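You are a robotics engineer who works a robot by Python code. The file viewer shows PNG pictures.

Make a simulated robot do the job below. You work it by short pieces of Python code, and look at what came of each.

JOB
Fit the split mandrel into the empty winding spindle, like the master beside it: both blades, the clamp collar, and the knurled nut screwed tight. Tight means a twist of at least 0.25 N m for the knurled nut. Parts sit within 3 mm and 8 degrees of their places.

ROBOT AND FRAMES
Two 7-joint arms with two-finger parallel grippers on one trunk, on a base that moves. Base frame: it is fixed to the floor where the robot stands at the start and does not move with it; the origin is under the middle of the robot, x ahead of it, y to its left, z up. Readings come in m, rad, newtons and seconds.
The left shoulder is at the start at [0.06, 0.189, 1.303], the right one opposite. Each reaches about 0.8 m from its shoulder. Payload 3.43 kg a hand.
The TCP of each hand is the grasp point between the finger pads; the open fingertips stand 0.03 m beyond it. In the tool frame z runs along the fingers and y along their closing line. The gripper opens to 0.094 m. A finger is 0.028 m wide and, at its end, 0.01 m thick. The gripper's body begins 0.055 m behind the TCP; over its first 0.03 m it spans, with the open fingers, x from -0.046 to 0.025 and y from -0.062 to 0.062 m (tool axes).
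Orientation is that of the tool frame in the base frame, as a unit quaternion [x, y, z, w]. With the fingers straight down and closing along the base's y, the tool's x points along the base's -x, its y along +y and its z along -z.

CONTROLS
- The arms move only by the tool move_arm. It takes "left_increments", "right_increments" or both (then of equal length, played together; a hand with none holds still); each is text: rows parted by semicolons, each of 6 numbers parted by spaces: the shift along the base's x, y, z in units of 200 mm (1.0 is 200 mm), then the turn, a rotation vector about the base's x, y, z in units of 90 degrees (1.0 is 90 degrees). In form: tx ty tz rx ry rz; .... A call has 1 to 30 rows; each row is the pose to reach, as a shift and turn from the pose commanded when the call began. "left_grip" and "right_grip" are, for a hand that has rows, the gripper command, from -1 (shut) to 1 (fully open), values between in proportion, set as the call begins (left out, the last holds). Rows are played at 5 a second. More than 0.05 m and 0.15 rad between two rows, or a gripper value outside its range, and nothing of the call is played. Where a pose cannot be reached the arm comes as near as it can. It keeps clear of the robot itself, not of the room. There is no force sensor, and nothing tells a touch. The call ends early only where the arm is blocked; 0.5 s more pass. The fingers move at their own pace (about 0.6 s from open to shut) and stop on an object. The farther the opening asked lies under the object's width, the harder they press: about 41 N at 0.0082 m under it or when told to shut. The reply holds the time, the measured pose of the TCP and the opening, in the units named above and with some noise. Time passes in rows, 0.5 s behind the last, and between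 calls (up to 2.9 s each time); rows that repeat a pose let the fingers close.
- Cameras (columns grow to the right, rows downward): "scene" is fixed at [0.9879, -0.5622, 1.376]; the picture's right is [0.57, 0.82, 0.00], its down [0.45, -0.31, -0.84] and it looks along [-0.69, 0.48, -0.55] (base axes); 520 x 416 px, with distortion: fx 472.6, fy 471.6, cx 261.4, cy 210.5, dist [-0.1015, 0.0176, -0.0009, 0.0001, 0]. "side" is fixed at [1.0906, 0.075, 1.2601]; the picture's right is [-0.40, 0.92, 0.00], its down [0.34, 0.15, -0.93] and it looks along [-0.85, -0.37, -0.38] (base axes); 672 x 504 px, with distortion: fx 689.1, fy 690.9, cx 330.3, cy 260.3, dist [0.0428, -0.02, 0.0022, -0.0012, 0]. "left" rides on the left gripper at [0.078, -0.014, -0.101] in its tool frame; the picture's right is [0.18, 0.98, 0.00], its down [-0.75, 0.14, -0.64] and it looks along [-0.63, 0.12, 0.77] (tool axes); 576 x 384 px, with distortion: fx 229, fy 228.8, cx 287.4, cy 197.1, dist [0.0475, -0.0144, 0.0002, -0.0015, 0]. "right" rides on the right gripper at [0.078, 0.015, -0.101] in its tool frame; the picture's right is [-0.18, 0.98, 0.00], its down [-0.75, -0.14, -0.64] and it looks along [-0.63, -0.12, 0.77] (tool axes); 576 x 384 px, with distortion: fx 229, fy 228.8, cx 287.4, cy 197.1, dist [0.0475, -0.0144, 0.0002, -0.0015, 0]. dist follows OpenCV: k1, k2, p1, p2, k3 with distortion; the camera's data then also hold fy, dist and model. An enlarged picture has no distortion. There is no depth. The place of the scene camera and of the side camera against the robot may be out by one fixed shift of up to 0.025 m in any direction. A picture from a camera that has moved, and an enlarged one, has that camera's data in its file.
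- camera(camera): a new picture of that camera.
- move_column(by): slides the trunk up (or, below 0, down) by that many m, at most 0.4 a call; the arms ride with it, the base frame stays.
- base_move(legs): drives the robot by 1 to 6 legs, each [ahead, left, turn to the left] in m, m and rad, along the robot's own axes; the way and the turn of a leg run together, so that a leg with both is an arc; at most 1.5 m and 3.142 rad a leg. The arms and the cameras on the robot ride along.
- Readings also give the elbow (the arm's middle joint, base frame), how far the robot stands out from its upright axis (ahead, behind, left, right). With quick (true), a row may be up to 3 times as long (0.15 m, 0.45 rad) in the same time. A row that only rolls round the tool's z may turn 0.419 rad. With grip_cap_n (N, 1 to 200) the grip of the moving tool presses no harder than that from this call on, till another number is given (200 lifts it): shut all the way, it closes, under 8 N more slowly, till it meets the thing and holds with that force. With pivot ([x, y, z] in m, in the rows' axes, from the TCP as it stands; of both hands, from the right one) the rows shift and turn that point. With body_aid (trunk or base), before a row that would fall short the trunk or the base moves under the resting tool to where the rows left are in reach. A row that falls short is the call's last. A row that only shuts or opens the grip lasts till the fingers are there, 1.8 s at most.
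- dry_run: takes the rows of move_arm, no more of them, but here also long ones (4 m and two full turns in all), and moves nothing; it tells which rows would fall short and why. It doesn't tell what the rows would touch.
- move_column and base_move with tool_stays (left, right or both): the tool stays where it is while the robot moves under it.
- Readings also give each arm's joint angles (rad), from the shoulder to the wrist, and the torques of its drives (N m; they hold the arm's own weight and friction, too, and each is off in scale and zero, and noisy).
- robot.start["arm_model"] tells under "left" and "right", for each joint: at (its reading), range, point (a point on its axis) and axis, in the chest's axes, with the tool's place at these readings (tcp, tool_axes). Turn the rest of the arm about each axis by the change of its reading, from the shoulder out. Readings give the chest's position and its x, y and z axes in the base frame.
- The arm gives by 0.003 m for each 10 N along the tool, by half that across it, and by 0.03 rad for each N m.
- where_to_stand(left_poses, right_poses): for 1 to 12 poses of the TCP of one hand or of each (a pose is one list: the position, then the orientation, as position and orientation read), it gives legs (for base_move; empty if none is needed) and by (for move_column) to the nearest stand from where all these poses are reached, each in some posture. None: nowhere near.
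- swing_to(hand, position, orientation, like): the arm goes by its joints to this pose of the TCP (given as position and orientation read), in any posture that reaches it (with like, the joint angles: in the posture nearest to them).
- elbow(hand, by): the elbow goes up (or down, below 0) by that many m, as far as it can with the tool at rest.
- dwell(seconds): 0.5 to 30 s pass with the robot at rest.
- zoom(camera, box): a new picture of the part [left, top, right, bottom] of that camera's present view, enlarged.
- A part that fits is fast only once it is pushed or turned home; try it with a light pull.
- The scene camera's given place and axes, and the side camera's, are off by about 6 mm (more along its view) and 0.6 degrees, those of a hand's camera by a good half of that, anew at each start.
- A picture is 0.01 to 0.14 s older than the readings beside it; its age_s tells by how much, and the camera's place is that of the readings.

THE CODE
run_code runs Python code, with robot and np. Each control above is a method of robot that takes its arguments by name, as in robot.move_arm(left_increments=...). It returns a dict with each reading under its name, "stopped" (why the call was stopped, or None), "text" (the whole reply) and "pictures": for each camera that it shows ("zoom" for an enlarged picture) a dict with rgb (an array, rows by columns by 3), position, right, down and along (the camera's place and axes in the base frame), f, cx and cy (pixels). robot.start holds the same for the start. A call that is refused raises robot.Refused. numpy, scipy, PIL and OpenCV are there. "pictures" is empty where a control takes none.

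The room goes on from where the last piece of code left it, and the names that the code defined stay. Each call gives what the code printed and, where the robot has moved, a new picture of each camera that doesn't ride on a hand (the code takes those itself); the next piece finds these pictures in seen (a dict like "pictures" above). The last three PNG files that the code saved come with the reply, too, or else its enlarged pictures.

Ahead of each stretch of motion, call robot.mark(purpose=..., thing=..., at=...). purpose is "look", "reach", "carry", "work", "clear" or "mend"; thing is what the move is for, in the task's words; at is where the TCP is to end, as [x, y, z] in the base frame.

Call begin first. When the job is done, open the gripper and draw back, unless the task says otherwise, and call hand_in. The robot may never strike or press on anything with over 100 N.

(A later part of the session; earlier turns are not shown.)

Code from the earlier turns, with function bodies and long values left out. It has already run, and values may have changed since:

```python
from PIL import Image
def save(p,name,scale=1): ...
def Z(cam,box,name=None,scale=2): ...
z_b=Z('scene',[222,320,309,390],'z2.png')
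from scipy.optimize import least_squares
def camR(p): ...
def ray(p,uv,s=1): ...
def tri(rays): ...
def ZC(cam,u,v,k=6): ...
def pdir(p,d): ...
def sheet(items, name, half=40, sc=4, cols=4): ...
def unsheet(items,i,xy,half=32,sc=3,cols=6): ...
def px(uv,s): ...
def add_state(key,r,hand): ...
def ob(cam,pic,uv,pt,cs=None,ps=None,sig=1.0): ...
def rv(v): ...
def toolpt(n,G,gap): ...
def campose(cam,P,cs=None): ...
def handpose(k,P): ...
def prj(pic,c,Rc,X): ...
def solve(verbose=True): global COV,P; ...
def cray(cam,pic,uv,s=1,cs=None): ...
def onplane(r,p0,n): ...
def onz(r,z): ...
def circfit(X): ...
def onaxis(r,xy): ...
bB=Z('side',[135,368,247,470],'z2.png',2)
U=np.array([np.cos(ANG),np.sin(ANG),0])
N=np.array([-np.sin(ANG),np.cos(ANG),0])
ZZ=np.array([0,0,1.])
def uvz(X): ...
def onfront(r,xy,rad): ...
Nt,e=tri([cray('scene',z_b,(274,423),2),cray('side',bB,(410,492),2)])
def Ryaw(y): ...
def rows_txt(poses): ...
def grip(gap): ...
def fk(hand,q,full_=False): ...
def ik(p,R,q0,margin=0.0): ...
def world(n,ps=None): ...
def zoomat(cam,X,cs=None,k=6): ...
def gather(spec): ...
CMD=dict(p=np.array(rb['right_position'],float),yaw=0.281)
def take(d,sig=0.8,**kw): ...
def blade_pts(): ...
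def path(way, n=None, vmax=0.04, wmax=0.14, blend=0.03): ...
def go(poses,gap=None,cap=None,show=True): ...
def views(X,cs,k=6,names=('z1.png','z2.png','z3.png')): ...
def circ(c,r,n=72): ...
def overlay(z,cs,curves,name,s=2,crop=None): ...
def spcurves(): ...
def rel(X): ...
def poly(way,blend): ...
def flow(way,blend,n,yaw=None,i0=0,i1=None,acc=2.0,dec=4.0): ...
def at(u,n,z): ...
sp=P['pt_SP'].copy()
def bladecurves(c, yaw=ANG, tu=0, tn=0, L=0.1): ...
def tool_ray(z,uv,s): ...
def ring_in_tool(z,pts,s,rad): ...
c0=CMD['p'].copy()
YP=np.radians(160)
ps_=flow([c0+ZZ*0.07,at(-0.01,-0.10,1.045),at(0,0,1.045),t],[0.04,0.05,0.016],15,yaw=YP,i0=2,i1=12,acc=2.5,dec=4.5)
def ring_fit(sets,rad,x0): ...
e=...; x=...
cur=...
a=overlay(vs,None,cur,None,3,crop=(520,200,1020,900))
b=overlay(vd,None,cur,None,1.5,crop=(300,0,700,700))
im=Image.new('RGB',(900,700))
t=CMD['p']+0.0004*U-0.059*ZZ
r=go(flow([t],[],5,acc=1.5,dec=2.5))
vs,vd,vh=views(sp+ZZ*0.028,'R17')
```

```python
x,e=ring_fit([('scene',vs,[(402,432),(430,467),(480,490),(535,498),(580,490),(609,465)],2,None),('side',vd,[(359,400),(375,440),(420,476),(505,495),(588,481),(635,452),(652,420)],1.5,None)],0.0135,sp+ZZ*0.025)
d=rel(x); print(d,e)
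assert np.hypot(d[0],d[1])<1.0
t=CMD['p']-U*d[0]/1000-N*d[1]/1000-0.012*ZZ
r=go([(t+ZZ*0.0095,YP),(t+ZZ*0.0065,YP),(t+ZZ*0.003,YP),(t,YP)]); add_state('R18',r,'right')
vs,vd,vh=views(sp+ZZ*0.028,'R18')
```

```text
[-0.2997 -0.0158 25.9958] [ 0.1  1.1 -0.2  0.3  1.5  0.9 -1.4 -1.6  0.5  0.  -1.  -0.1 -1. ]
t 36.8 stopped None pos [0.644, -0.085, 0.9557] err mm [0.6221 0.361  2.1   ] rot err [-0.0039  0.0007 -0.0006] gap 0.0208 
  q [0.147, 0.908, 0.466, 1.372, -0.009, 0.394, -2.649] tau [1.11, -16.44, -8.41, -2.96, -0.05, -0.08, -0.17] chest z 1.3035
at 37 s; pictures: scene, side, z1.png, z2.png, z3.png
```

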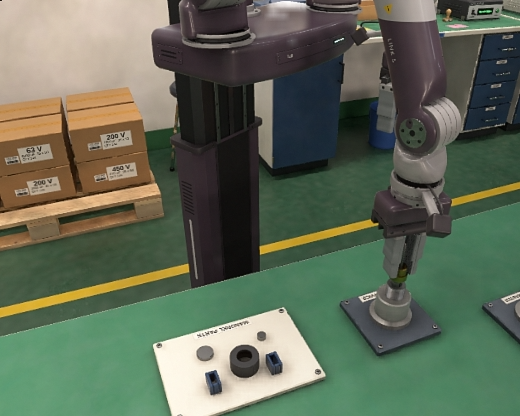

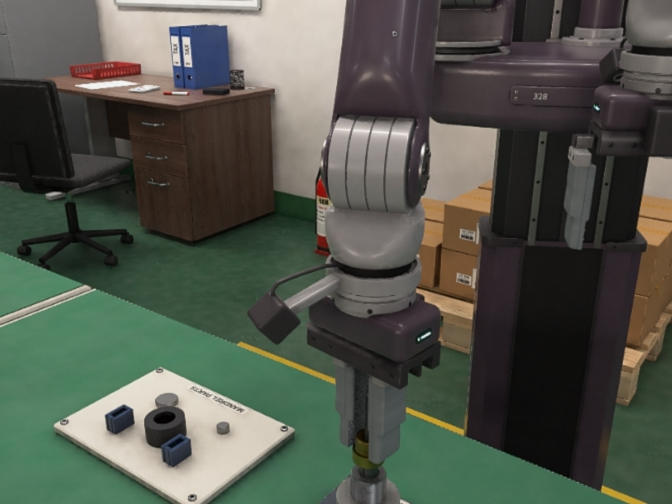

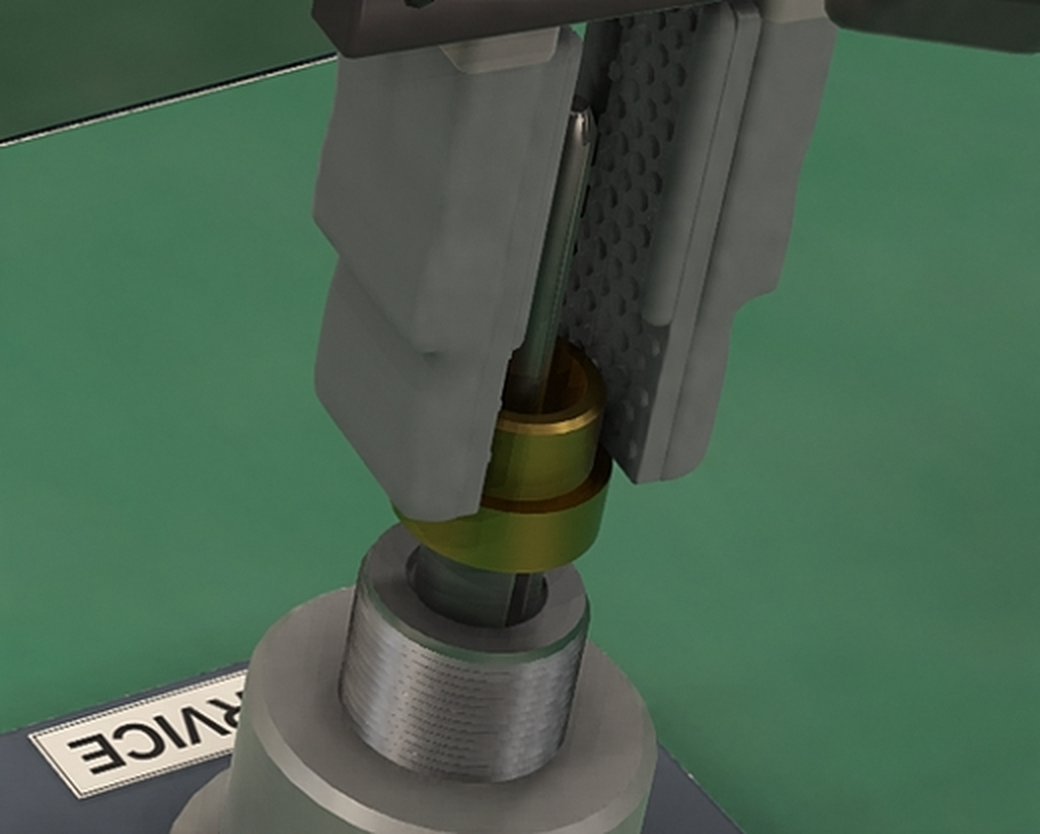

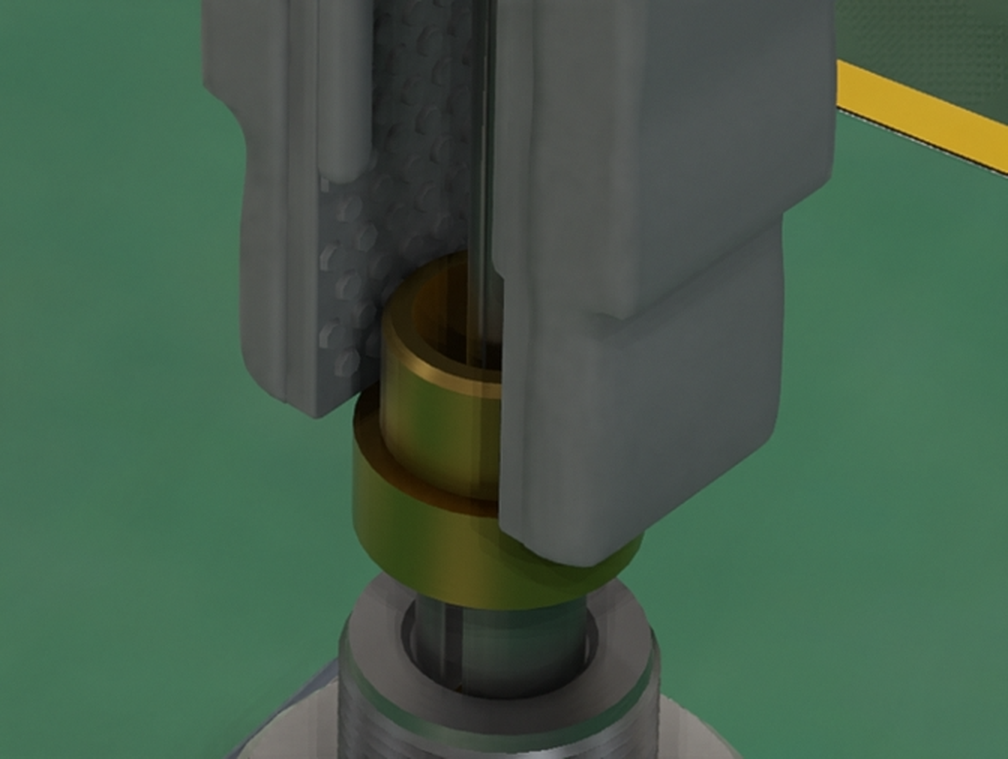

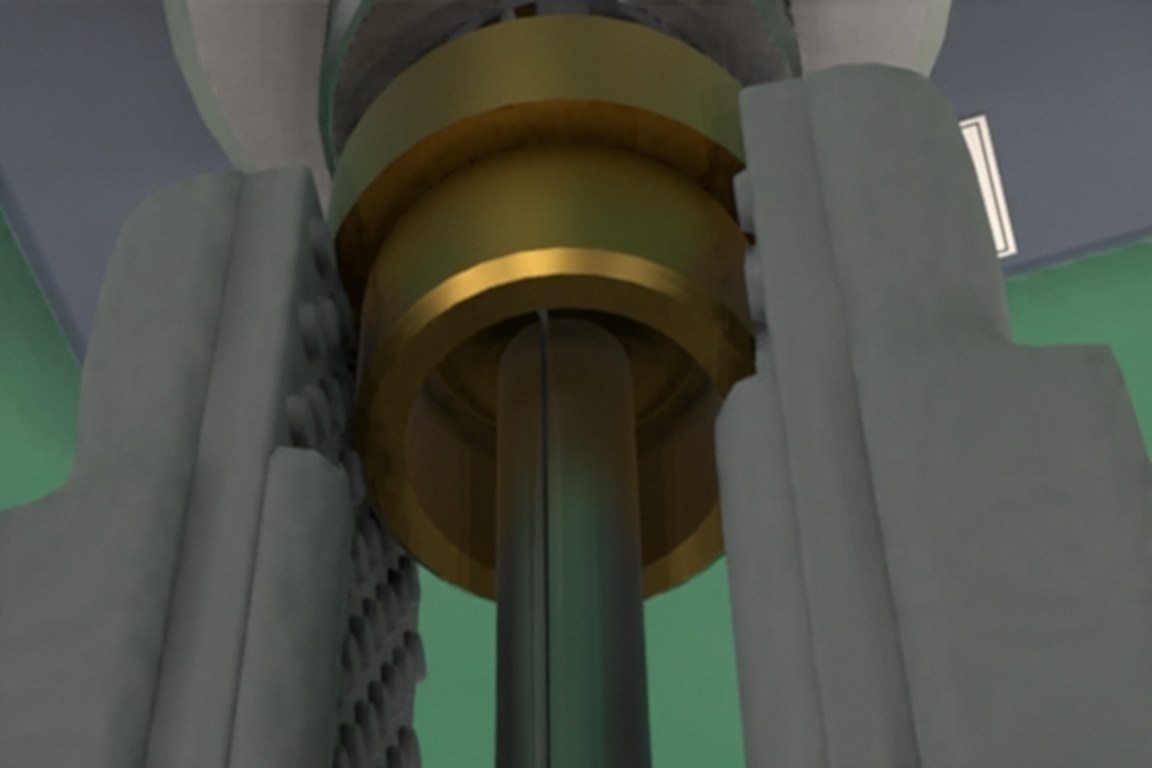

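```python
t=CMD['p']-0.0002*U-0.0155*ZZ
r=go([(t+ZZ*0.0105,YP),(t+ZZ*0.0055,YP),(t+ZZ*0.002,YP),(t,YP)]); add_state('R19',r,'right')
vs,vd,vh=views(sp+ZZ*0.015,'R19')
```

```text
t 37.9 stopped None pos [0.6443, -0.0842, 0.9416] err mm [1.1172 1.117  3.5   ] rot err [-0.0027 -0.0036 -0.0006] gap 0.0208 
  q [0.145, 0.969, 0.44, 1.361, -0.01, 0.368, -2.649] tau [1.6, -14.49, -7.57, -2.53, -0.14, 0.13, -0.16] chest z 1.3067
at 38 s; pictures: scene, side, z1.png, z2.png, z3.png
```

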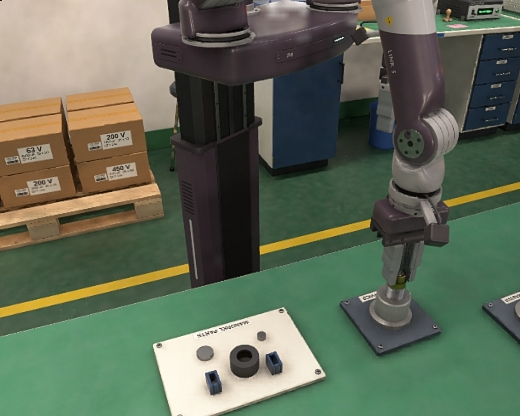

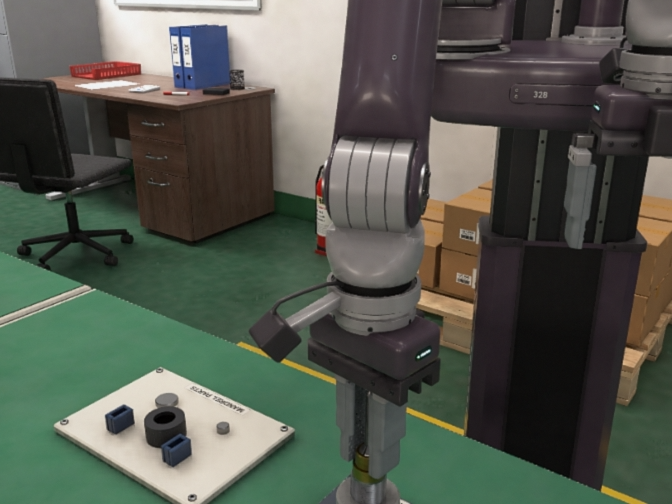

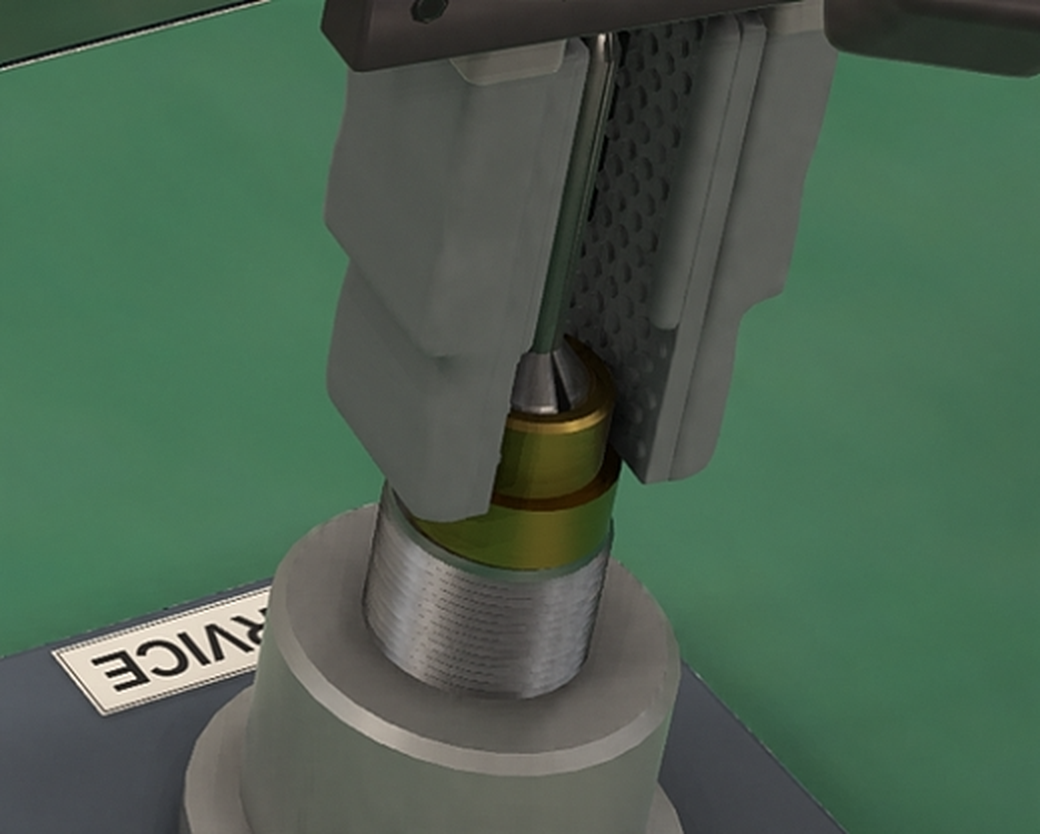

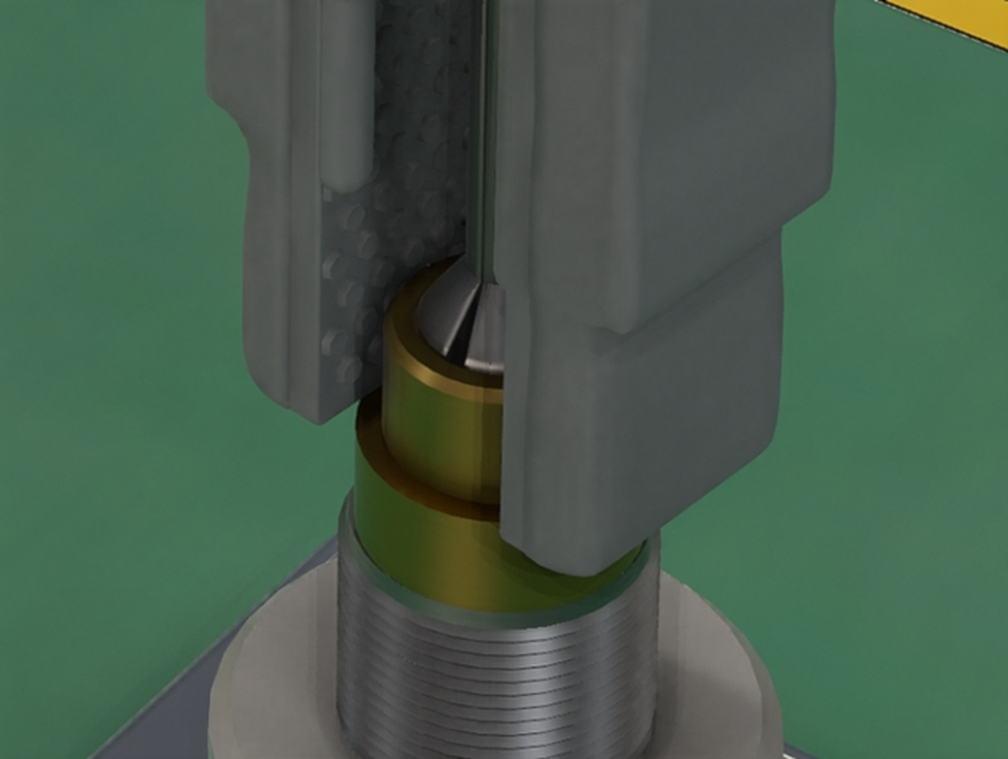

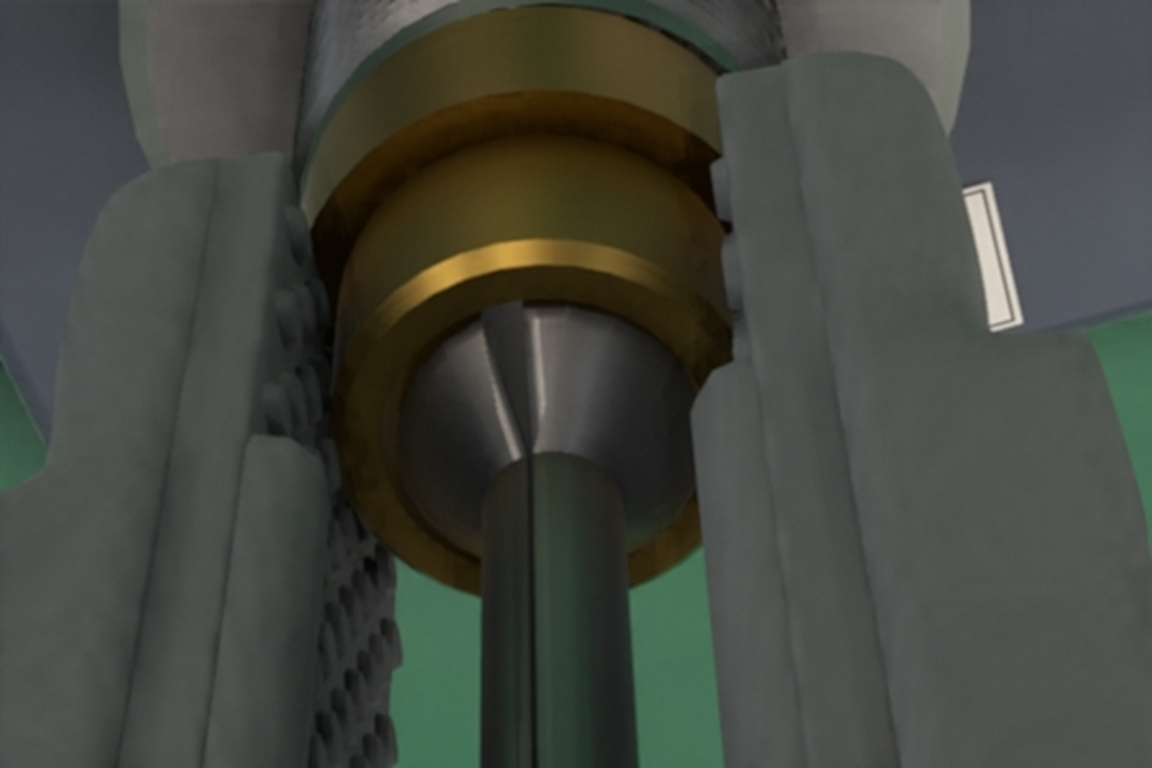

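```python
zn_s=zoomat('scene',Nt)[0]
nut,e=ring_fit([('scene',z_b,[(181,425),(367,420),(274,347),(274,498)],2,None),('side',bB,[(298,508),(420,431),(385,555),(350,448),(450,545)],2,None)],None,np.r_[Nt,0.0114]); print(nut,e); nut=nut[:3]
c0=CMD['p'].copy(); YN=np.radians(85)
robot.mark(purpose='clear',thing='clamp collar',at=(c0+ZZ*0.085).tolist())
r=go([(c0+ZZ*0.001,YP)],gap=0.058)
c0=CMD['p'].copy()
gN=np.array([nut[0]+0.001,nut[1],nut[2]-0.013+0.0291])
ps_=flow([c0+ZZ*0.105,gN+ZZ*0.085,gN],[0.025,0.04],17,yaw=YN,i0=3,i1=14,acc=2,dec=4)
for q in ps_: print(rel(q[0]-ZZ*0.029).round(0),round(q[1],2))
```

```text
[ 0.5938 -0.333   0.8526  0.0114] [-0.2 -0.3  0.6  0.3  0.3 -0.7 -0.8  0.2  0.5]
t 38.5 stopped None pos [0.6416, -0.0852, 0.9397] err mm [-1.5828  0.117   0.6   ] rot err [-0.0023 -0.0016 -0.0006] gap 0.0575 
  q [0.147, 0.965, 0.442, 1.365, -0.007, 0.367, -2.651] tau [0.93, -16.45, -8.02, -2.65, -0.06, 0.02, -0.17] chest z 1.3049
max step 0.03021997822855605 0.130899693899575
[ 0.  0. 23.] 2.79
[ 0.  0. 50.] 2.79
[ 0.  0. 80.] 2.79
[  1.  -7. 108.] 2.73
[  2. -36. 103.] 2.6
[  2. -64.  93.] 2.47
[  3. -93.  82.] 2.33
[   4. -121.   72.] 2.2
[   5. -150.   62.] 2.07
[   6. -178.   52.] 1.94
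[   6. -207.   42.] 1.81
[   7. -234.   28.] 1.68
[   8. -250.    4.] 1.55
[   8. -252.  -23.] 1.48
[   8. -252.  -43.] 1.48
[   8. -252.  -55.] 1.48
[   8. -252.  -60.] 1.48
at 39 s; pictures: scene, side, 246_zoom.png
```

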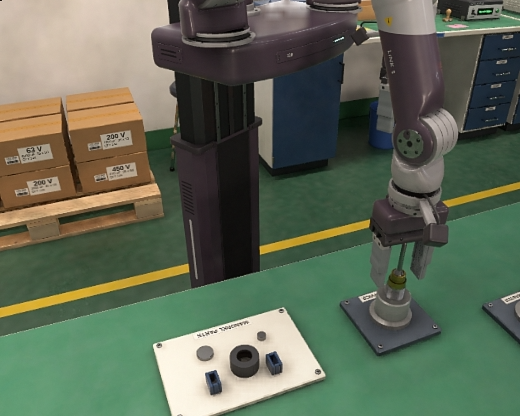

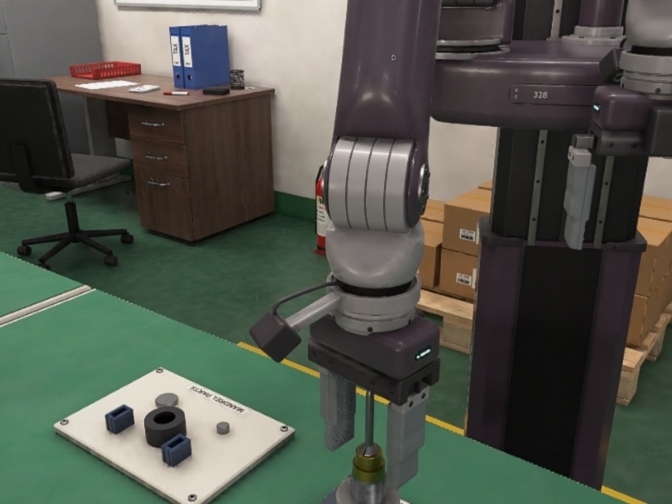

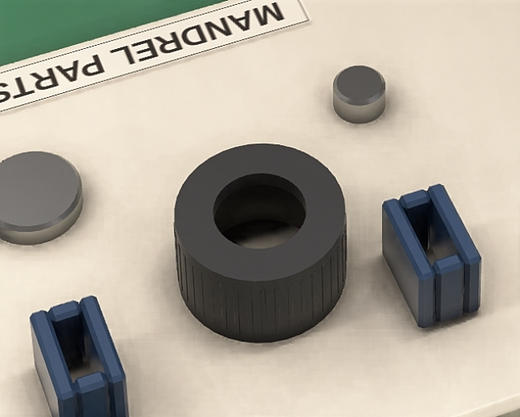

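```python
robot.mark(purpose='reach',thing='knurled nut',at=gN.tolist())
r=go(ps_); add_state('R20',r,'right')
vs,vd,vh=views(nut-ZZ*0.005,'R20',k=5)
```

```text
t 42.3 stopped None pos [0.5934, -0.3318, 0.8703] err mm [-1.4079  1.2338  1.5747] rot err [-0.0014  0.0015 -0.0018] gap 0.0575 
  q [0.756, 1.168, 0.459, 1.204, -0.005, 0.309, -1.955] tau [0.93, -16.7, -7.38, -2.23, -0.05, -0.08, -0.22] chest z 1.3038
at 42 s; pictures: scene, side, z1.png, z2.png, z3.png
```

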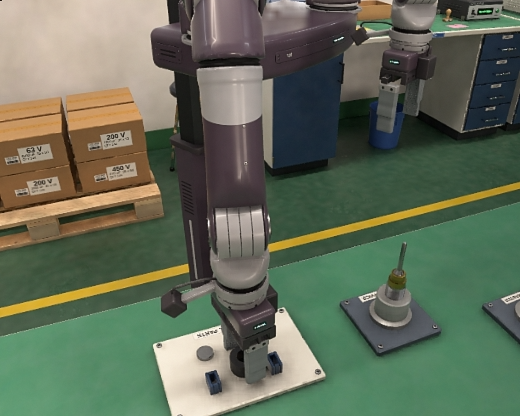

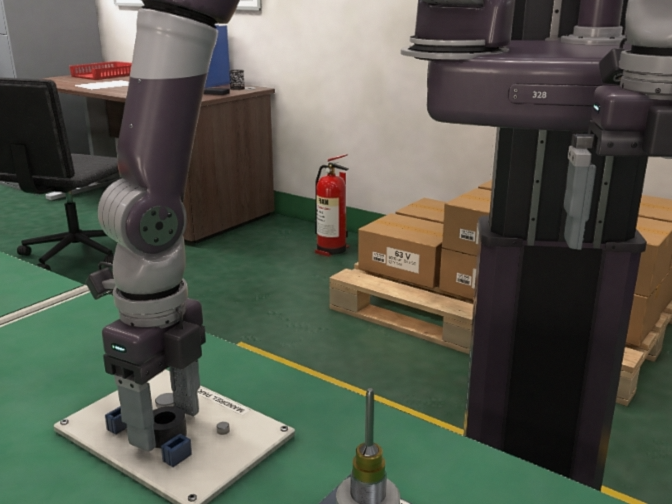

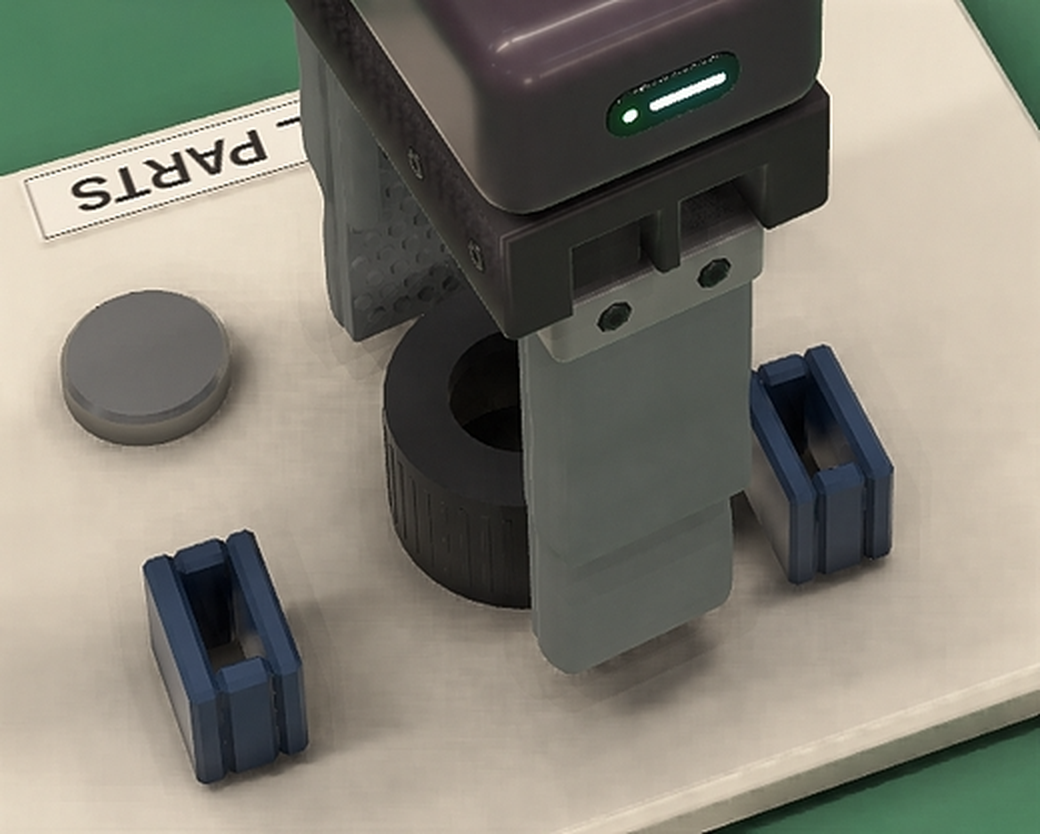

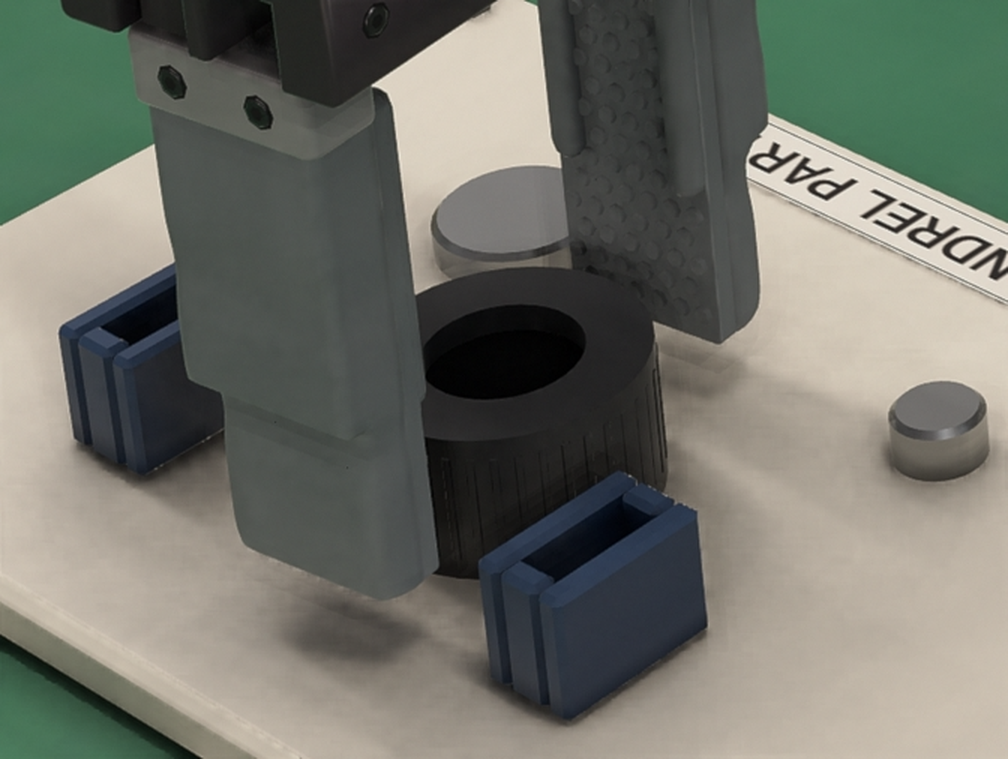

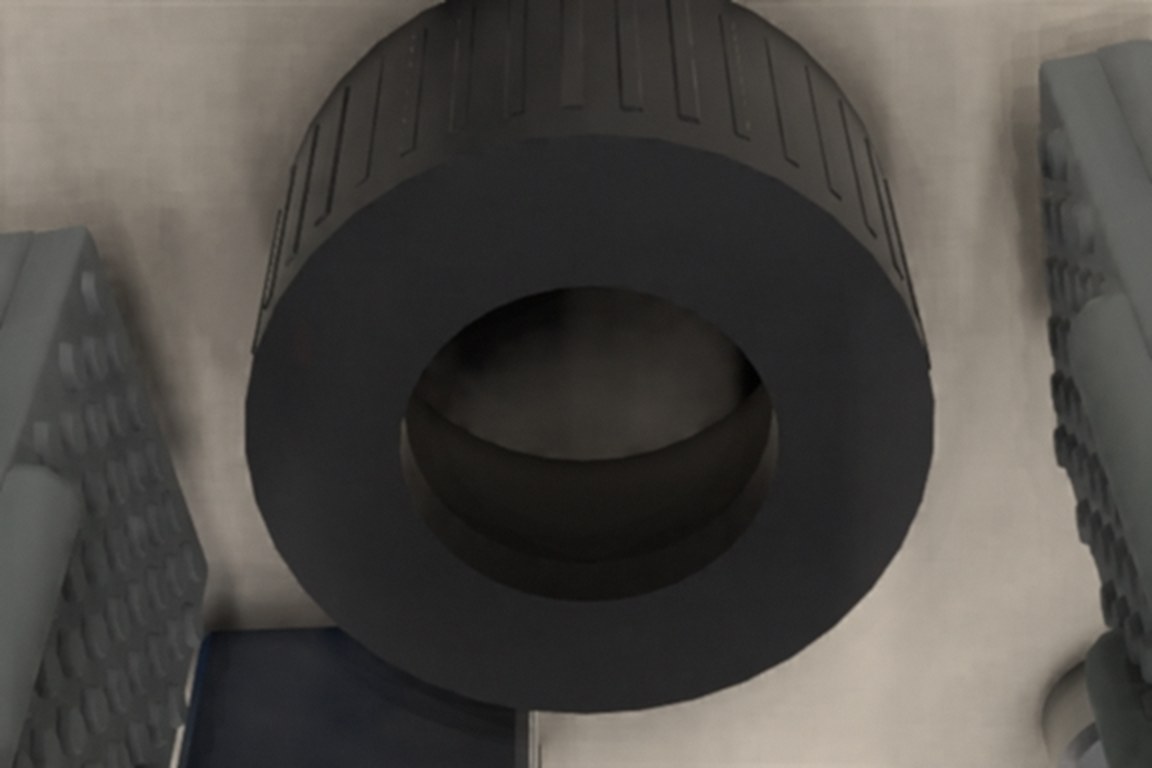

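```python
print(ring_in_tool(vh,[(246,425),(934,410),(590,133),(590,713),(330,240),(850,235)],2,0.02085))
print(ring_in_tool(vh,[(401,445),(778,440),(590,286),(590,601)],2,0.0114))
Rt=Ryaw(YN)
def tcp_fit(obs_,gap,Rt):
    def f(x):
        out=[]
        for cam,z,uv,s,n in obs_:
            c,Rc=campose(cam,P); out+=list(prj(z,c,Rc,x+Rt@toolpt(n,P['G'],gap))[0]-px(uv,s))
        return out
    q=least_squares(f,CMD['p'],x_scale=0.001); return q.x,q.fun.round(1)
tcp,e=tcp_fit([('side',vd,(721,344),1.5,'F-+'),('side',vd,(439,570),1.5,'F--'),('scene',vs,(354,342),2,'F++')],0.0575,Rt)
print(tcp-CMD['p'],e,'nut in tool',Rt.T@(nut-tcp)*1000)
zn=(Rt.T@(nut-tcp))[2]
print(circfit([onz(tool_ray(vh,u,2),zn) for u in [(246,425),(934,410),(590,133),(590,713)]]))
```

```text
(array([-0.6045, -0.1693, 17.1628]), array([ 0.0245,  0.0092,  0.1433,  0.0126, -0.1063, -0.0852]))
(array([-0.2075, -0.1299, 16.5827]), array([ 0.0098,  0.0098, -0.0104, -0.0092]))
[-0.0018 -0.0006  0.0006] [-0.3  0.9  0.5 -1.4  0.4  0.9] nut in tool [-0.6432 -0.7035 16.7459]
(array([-0.0003, -0.0001]), np.float64(0.020818785199754882), array([-0., -0.,  0.,  0.]))
at 42 s; pictures: none, as the robot has not moved
```

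```python
r=go([(CMD['p'].copy(),YN)],gap=0.0,cap=25)
assert 0.038<r['right_finger_gap']<0.043
c0=CMD['p'].copy(); YS=np.radians(175); NOFF=c0[2]-0.8293
t=at(0,0,0.9784+0.005+NOFF)
ps_=flow([c0+ZZ*0.075,at(0,-0.09,1.043),at(0,0,1.043),t],[0.035,0.05,0.016],16,yaw=YS,i0=2,i1=14,acc=2.5,dec=4.5)
for q in ps_: print(rel(q[0]-ZZ*NOFF).round(0),round(q[1],2))
robot.mark(purpose='carry',thing='knurled nut',at=t.tolist())
r=go(ps_); add_state('R21',r,'right')
vs,vd,vh=views(sp+ZZ*0.085,'R21',k=5.5)
```

```text
t 43.3 stopped None pos [0.5938, -0.3318, 0.8704] err mm [-1.0079  1.2338  1.6747] rot err [ 0.0016  0.0042 -0.0033] gap 0.0419 
  q [0.754, 1.171, 0.456, 1.203, -0.003, 0.318, -1.955] tau [0.97, -16.48, -8.23, -2.92, -0.03, 0.07, -0.21] chest z 1.3038
max step 0.028093152588823157 0.1427996660722637
[   8. -252.  -61.] 1.48
[   8. -252.  -41.] 1.48
[   8. -250.  -13.] 1.55
[   7. -237.   11.] 1.7
[   6. -214.   28.] 1.84
[   5. -190.   43.] 1.98
[   4. -167.   57.] 2.13
[   3. -143.   72.] 2.27
[   1. -118.   86.] 2.41
[  1. -92.  97.] 2.55
[  0. -65. 103.] 2.7
[  0. -37. 104.] 2.84
[  0. -15. 104.] 2.98
[ 0. -1. 98.] 3.05
[ 0.  0. 88.] 3.05
[ 0.  0. 84.] 3.05
t 46.8 stopped None pos [0.643, -0.0847, 1.0239] err mm [0.3081 0.5226 1.0747] rot err [ 0.004  -0.0002 -0.0008] gap 0.0419 
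  q [0.148, 0.728, 0.443, 1.484, 0.005, 0.483, -2.93] tau [1.02, -16.12, -8.88, -3.27, -0.07, -0.07, -0.14] chest z 1.3042
at 47 s; pictures: scene, side, z1.png, z2.png, z3.png
```

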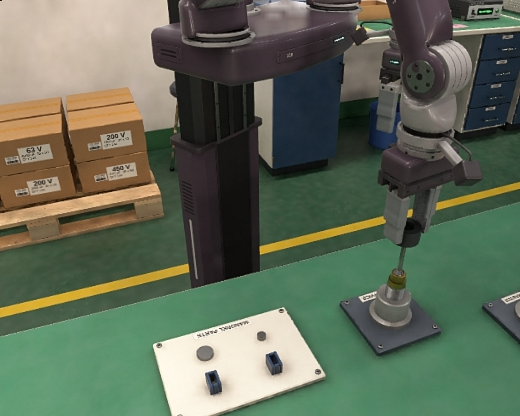

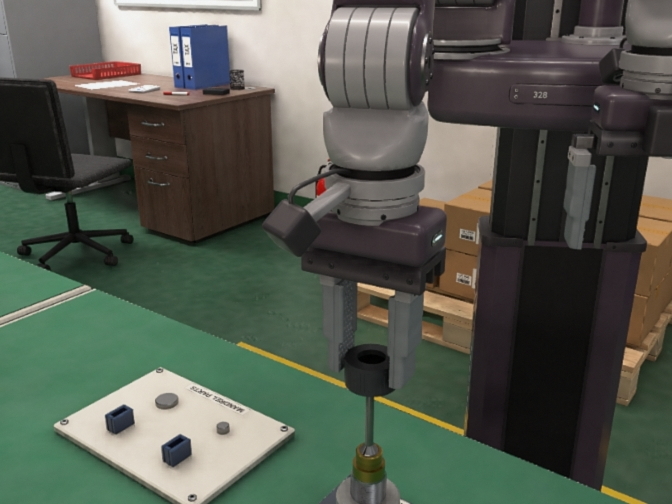

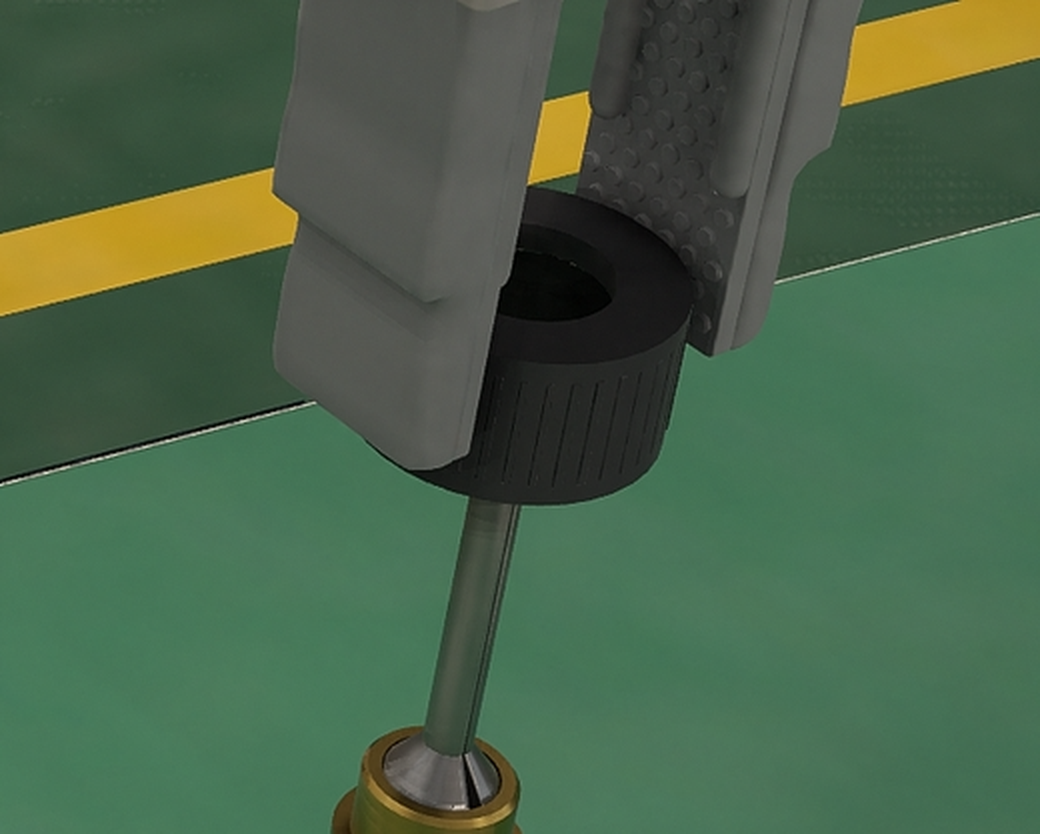

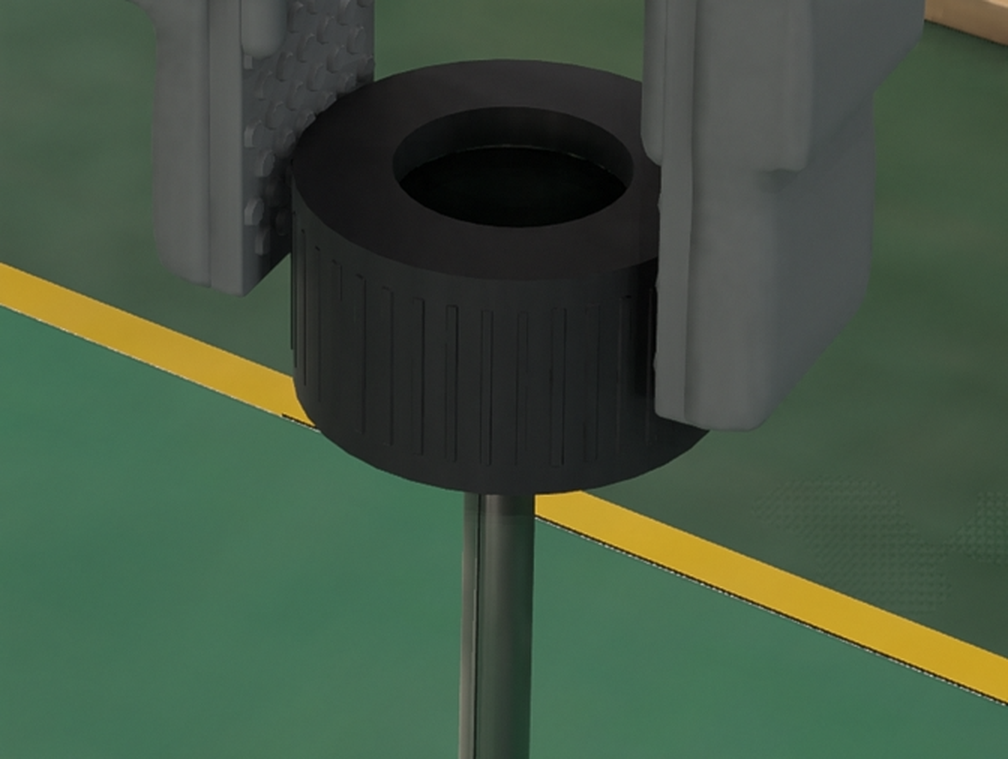

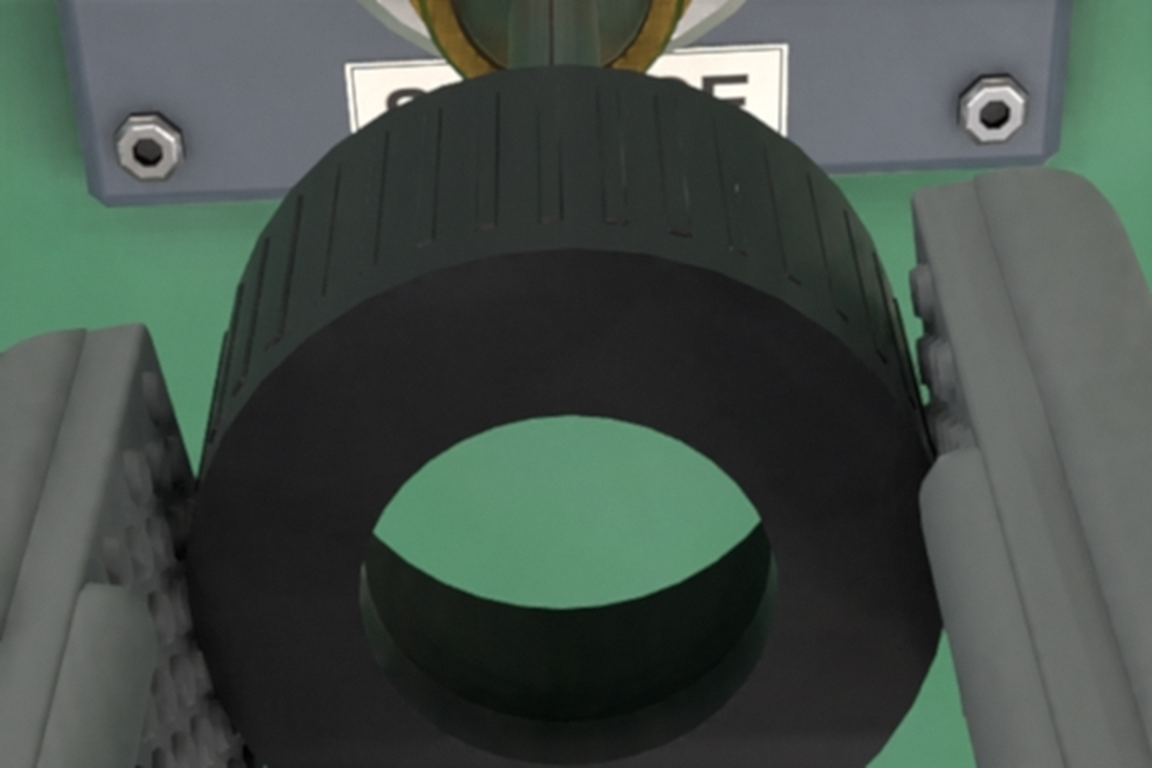

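```python
xt,e=ring_fit([('side',vd,[(293,165),(510,59),(500,279),(360,246),(620,268),(380,79),(620,74)],1.5,None),('scene',vs,[(693,292),(640,222),(560,191),(560,364),(650,347)],2,None)],0.02085,sp+ZZ*0.108); print('top',rel(xt),e)
xh,e=ring_fit([('side',vd,[(393,163),(634,172),(513,106),(513,227)],1.5,None),('scene',vs,[(614,280),(540,321),(540,225)],2,None)],0.0114,sp+ZZ*0.108); print('hole',rel(xh),e)
xb,e=ring_fit([('side',vd,[(300,405),(340,448),(420,482),(505,495),(590,489),(660,465),(705,435)],1.5,None),('scene',vs,[(370,443),(420,479),(480,499),(545,505),(610,493),(650,468)],2,None)],0.02085,sp+ZZ*0.085); print('bottom',rel(xb),e)
print(ring_in_tool(vh,[(359,585),(777,580),(572,414),(570,762)],2,0.0114))
cur=[(circ(xb,0.02085),(255,255,0)),(circ(xt,0.02085),(255,255,0)),(circ(xt,0.0114),(255,255,0)),(np.array([sp,sp+ZZ*0.108]),(255,0,0))]
a=overlay(vs,None,cur,None,3,crop=(500,200,1100,900)); b=overlay(vd,None,cur,None,1.5,crop=(250,0,750,700))
im=Image.new('RGB',(1100,700)); im.paste(a,(0,0)); im.paste(b,(600,0)); im.point(lambda v:int(255*(v/255)**0.6)).save('s.png')
```

```text
top [ -1.5476  -0.2422 107.8104] [ 0.3 -0.5 -0.3  1.  -0.5 -0.9  1.  -0.1  1.   0.2  1.2 -1.2]
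hole [ -2.0218  -0.474  107.529 ] [ 0.5  0.3 -0.1  0.4 -0.4  0.4  1.4]
bottom [-1.5423 -0.2395 84.7141] [ 0.4  0.6 -0.5  0.   0.2 -1.   1.1 -0.9  0.8  0.5 -0.2 -1.   0.1]
(array([-0.0968,  0.1287, 16.1769]), array([ 0.0286,  0.0295, -0.0317, -0.0268]))
at 47 s; pictures: s.png
```

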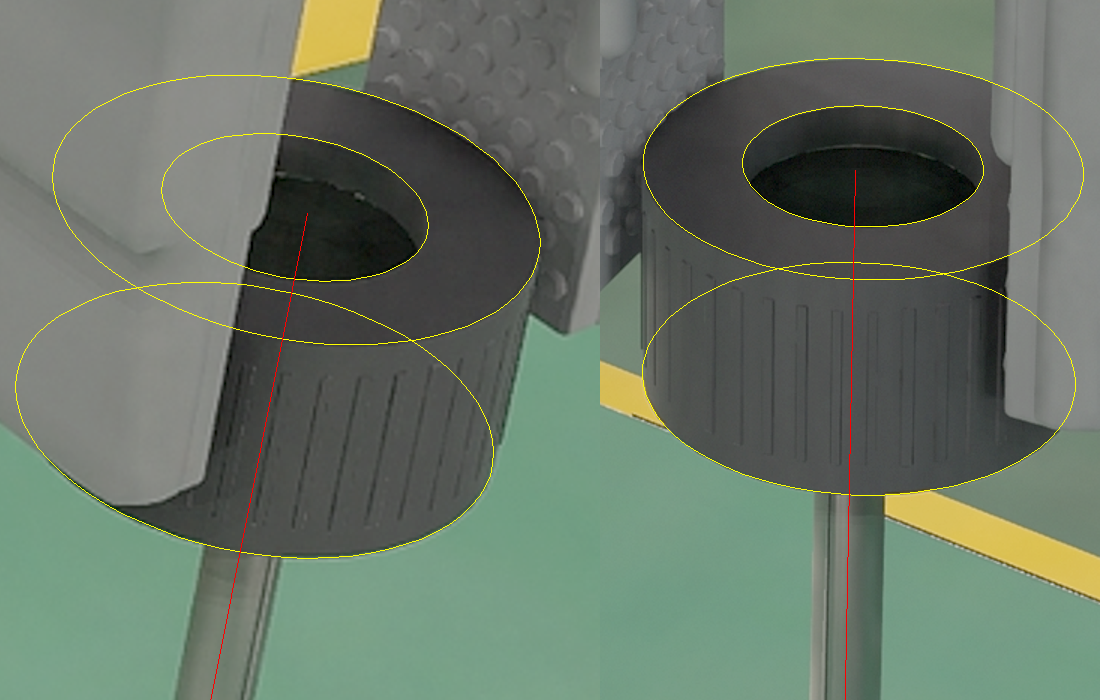

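```python
t=CMD['p']+0.0014*U+0.00025*N-0.0795*ZZ
robot.mark(purpose='carry',thing='knurled nut',at=(t-ZZ*0.006).tolist())
r=go(flow([t+ZZ*0.05,t],[0.01],7,acc=1.5,dec=3)); add_state('R22',r,'right')
vs,vd,vh=views(sp+ZZ*0.018,'R22',k=5.5)
```

```text
max step 0.0154929343230043 0.0
t 48.7 stopped None pos [0.6438, -0.0845, 0.9445] err mm [-0.3126  0.7865  1.1747] rot err [ 0.004  -0.0002 -0.0008] gap 0.0419 
  q [0.148, 0.942, 0.471, 1.344, 0.005, 0.38, -2.93] tau [1.29, -16.38, -8.89, -3.32, 0.02, 0.07, -0.19] chest z 1.3042
at 49 s; pictures: scene, side, z1.png, z2.png, z3.png
```

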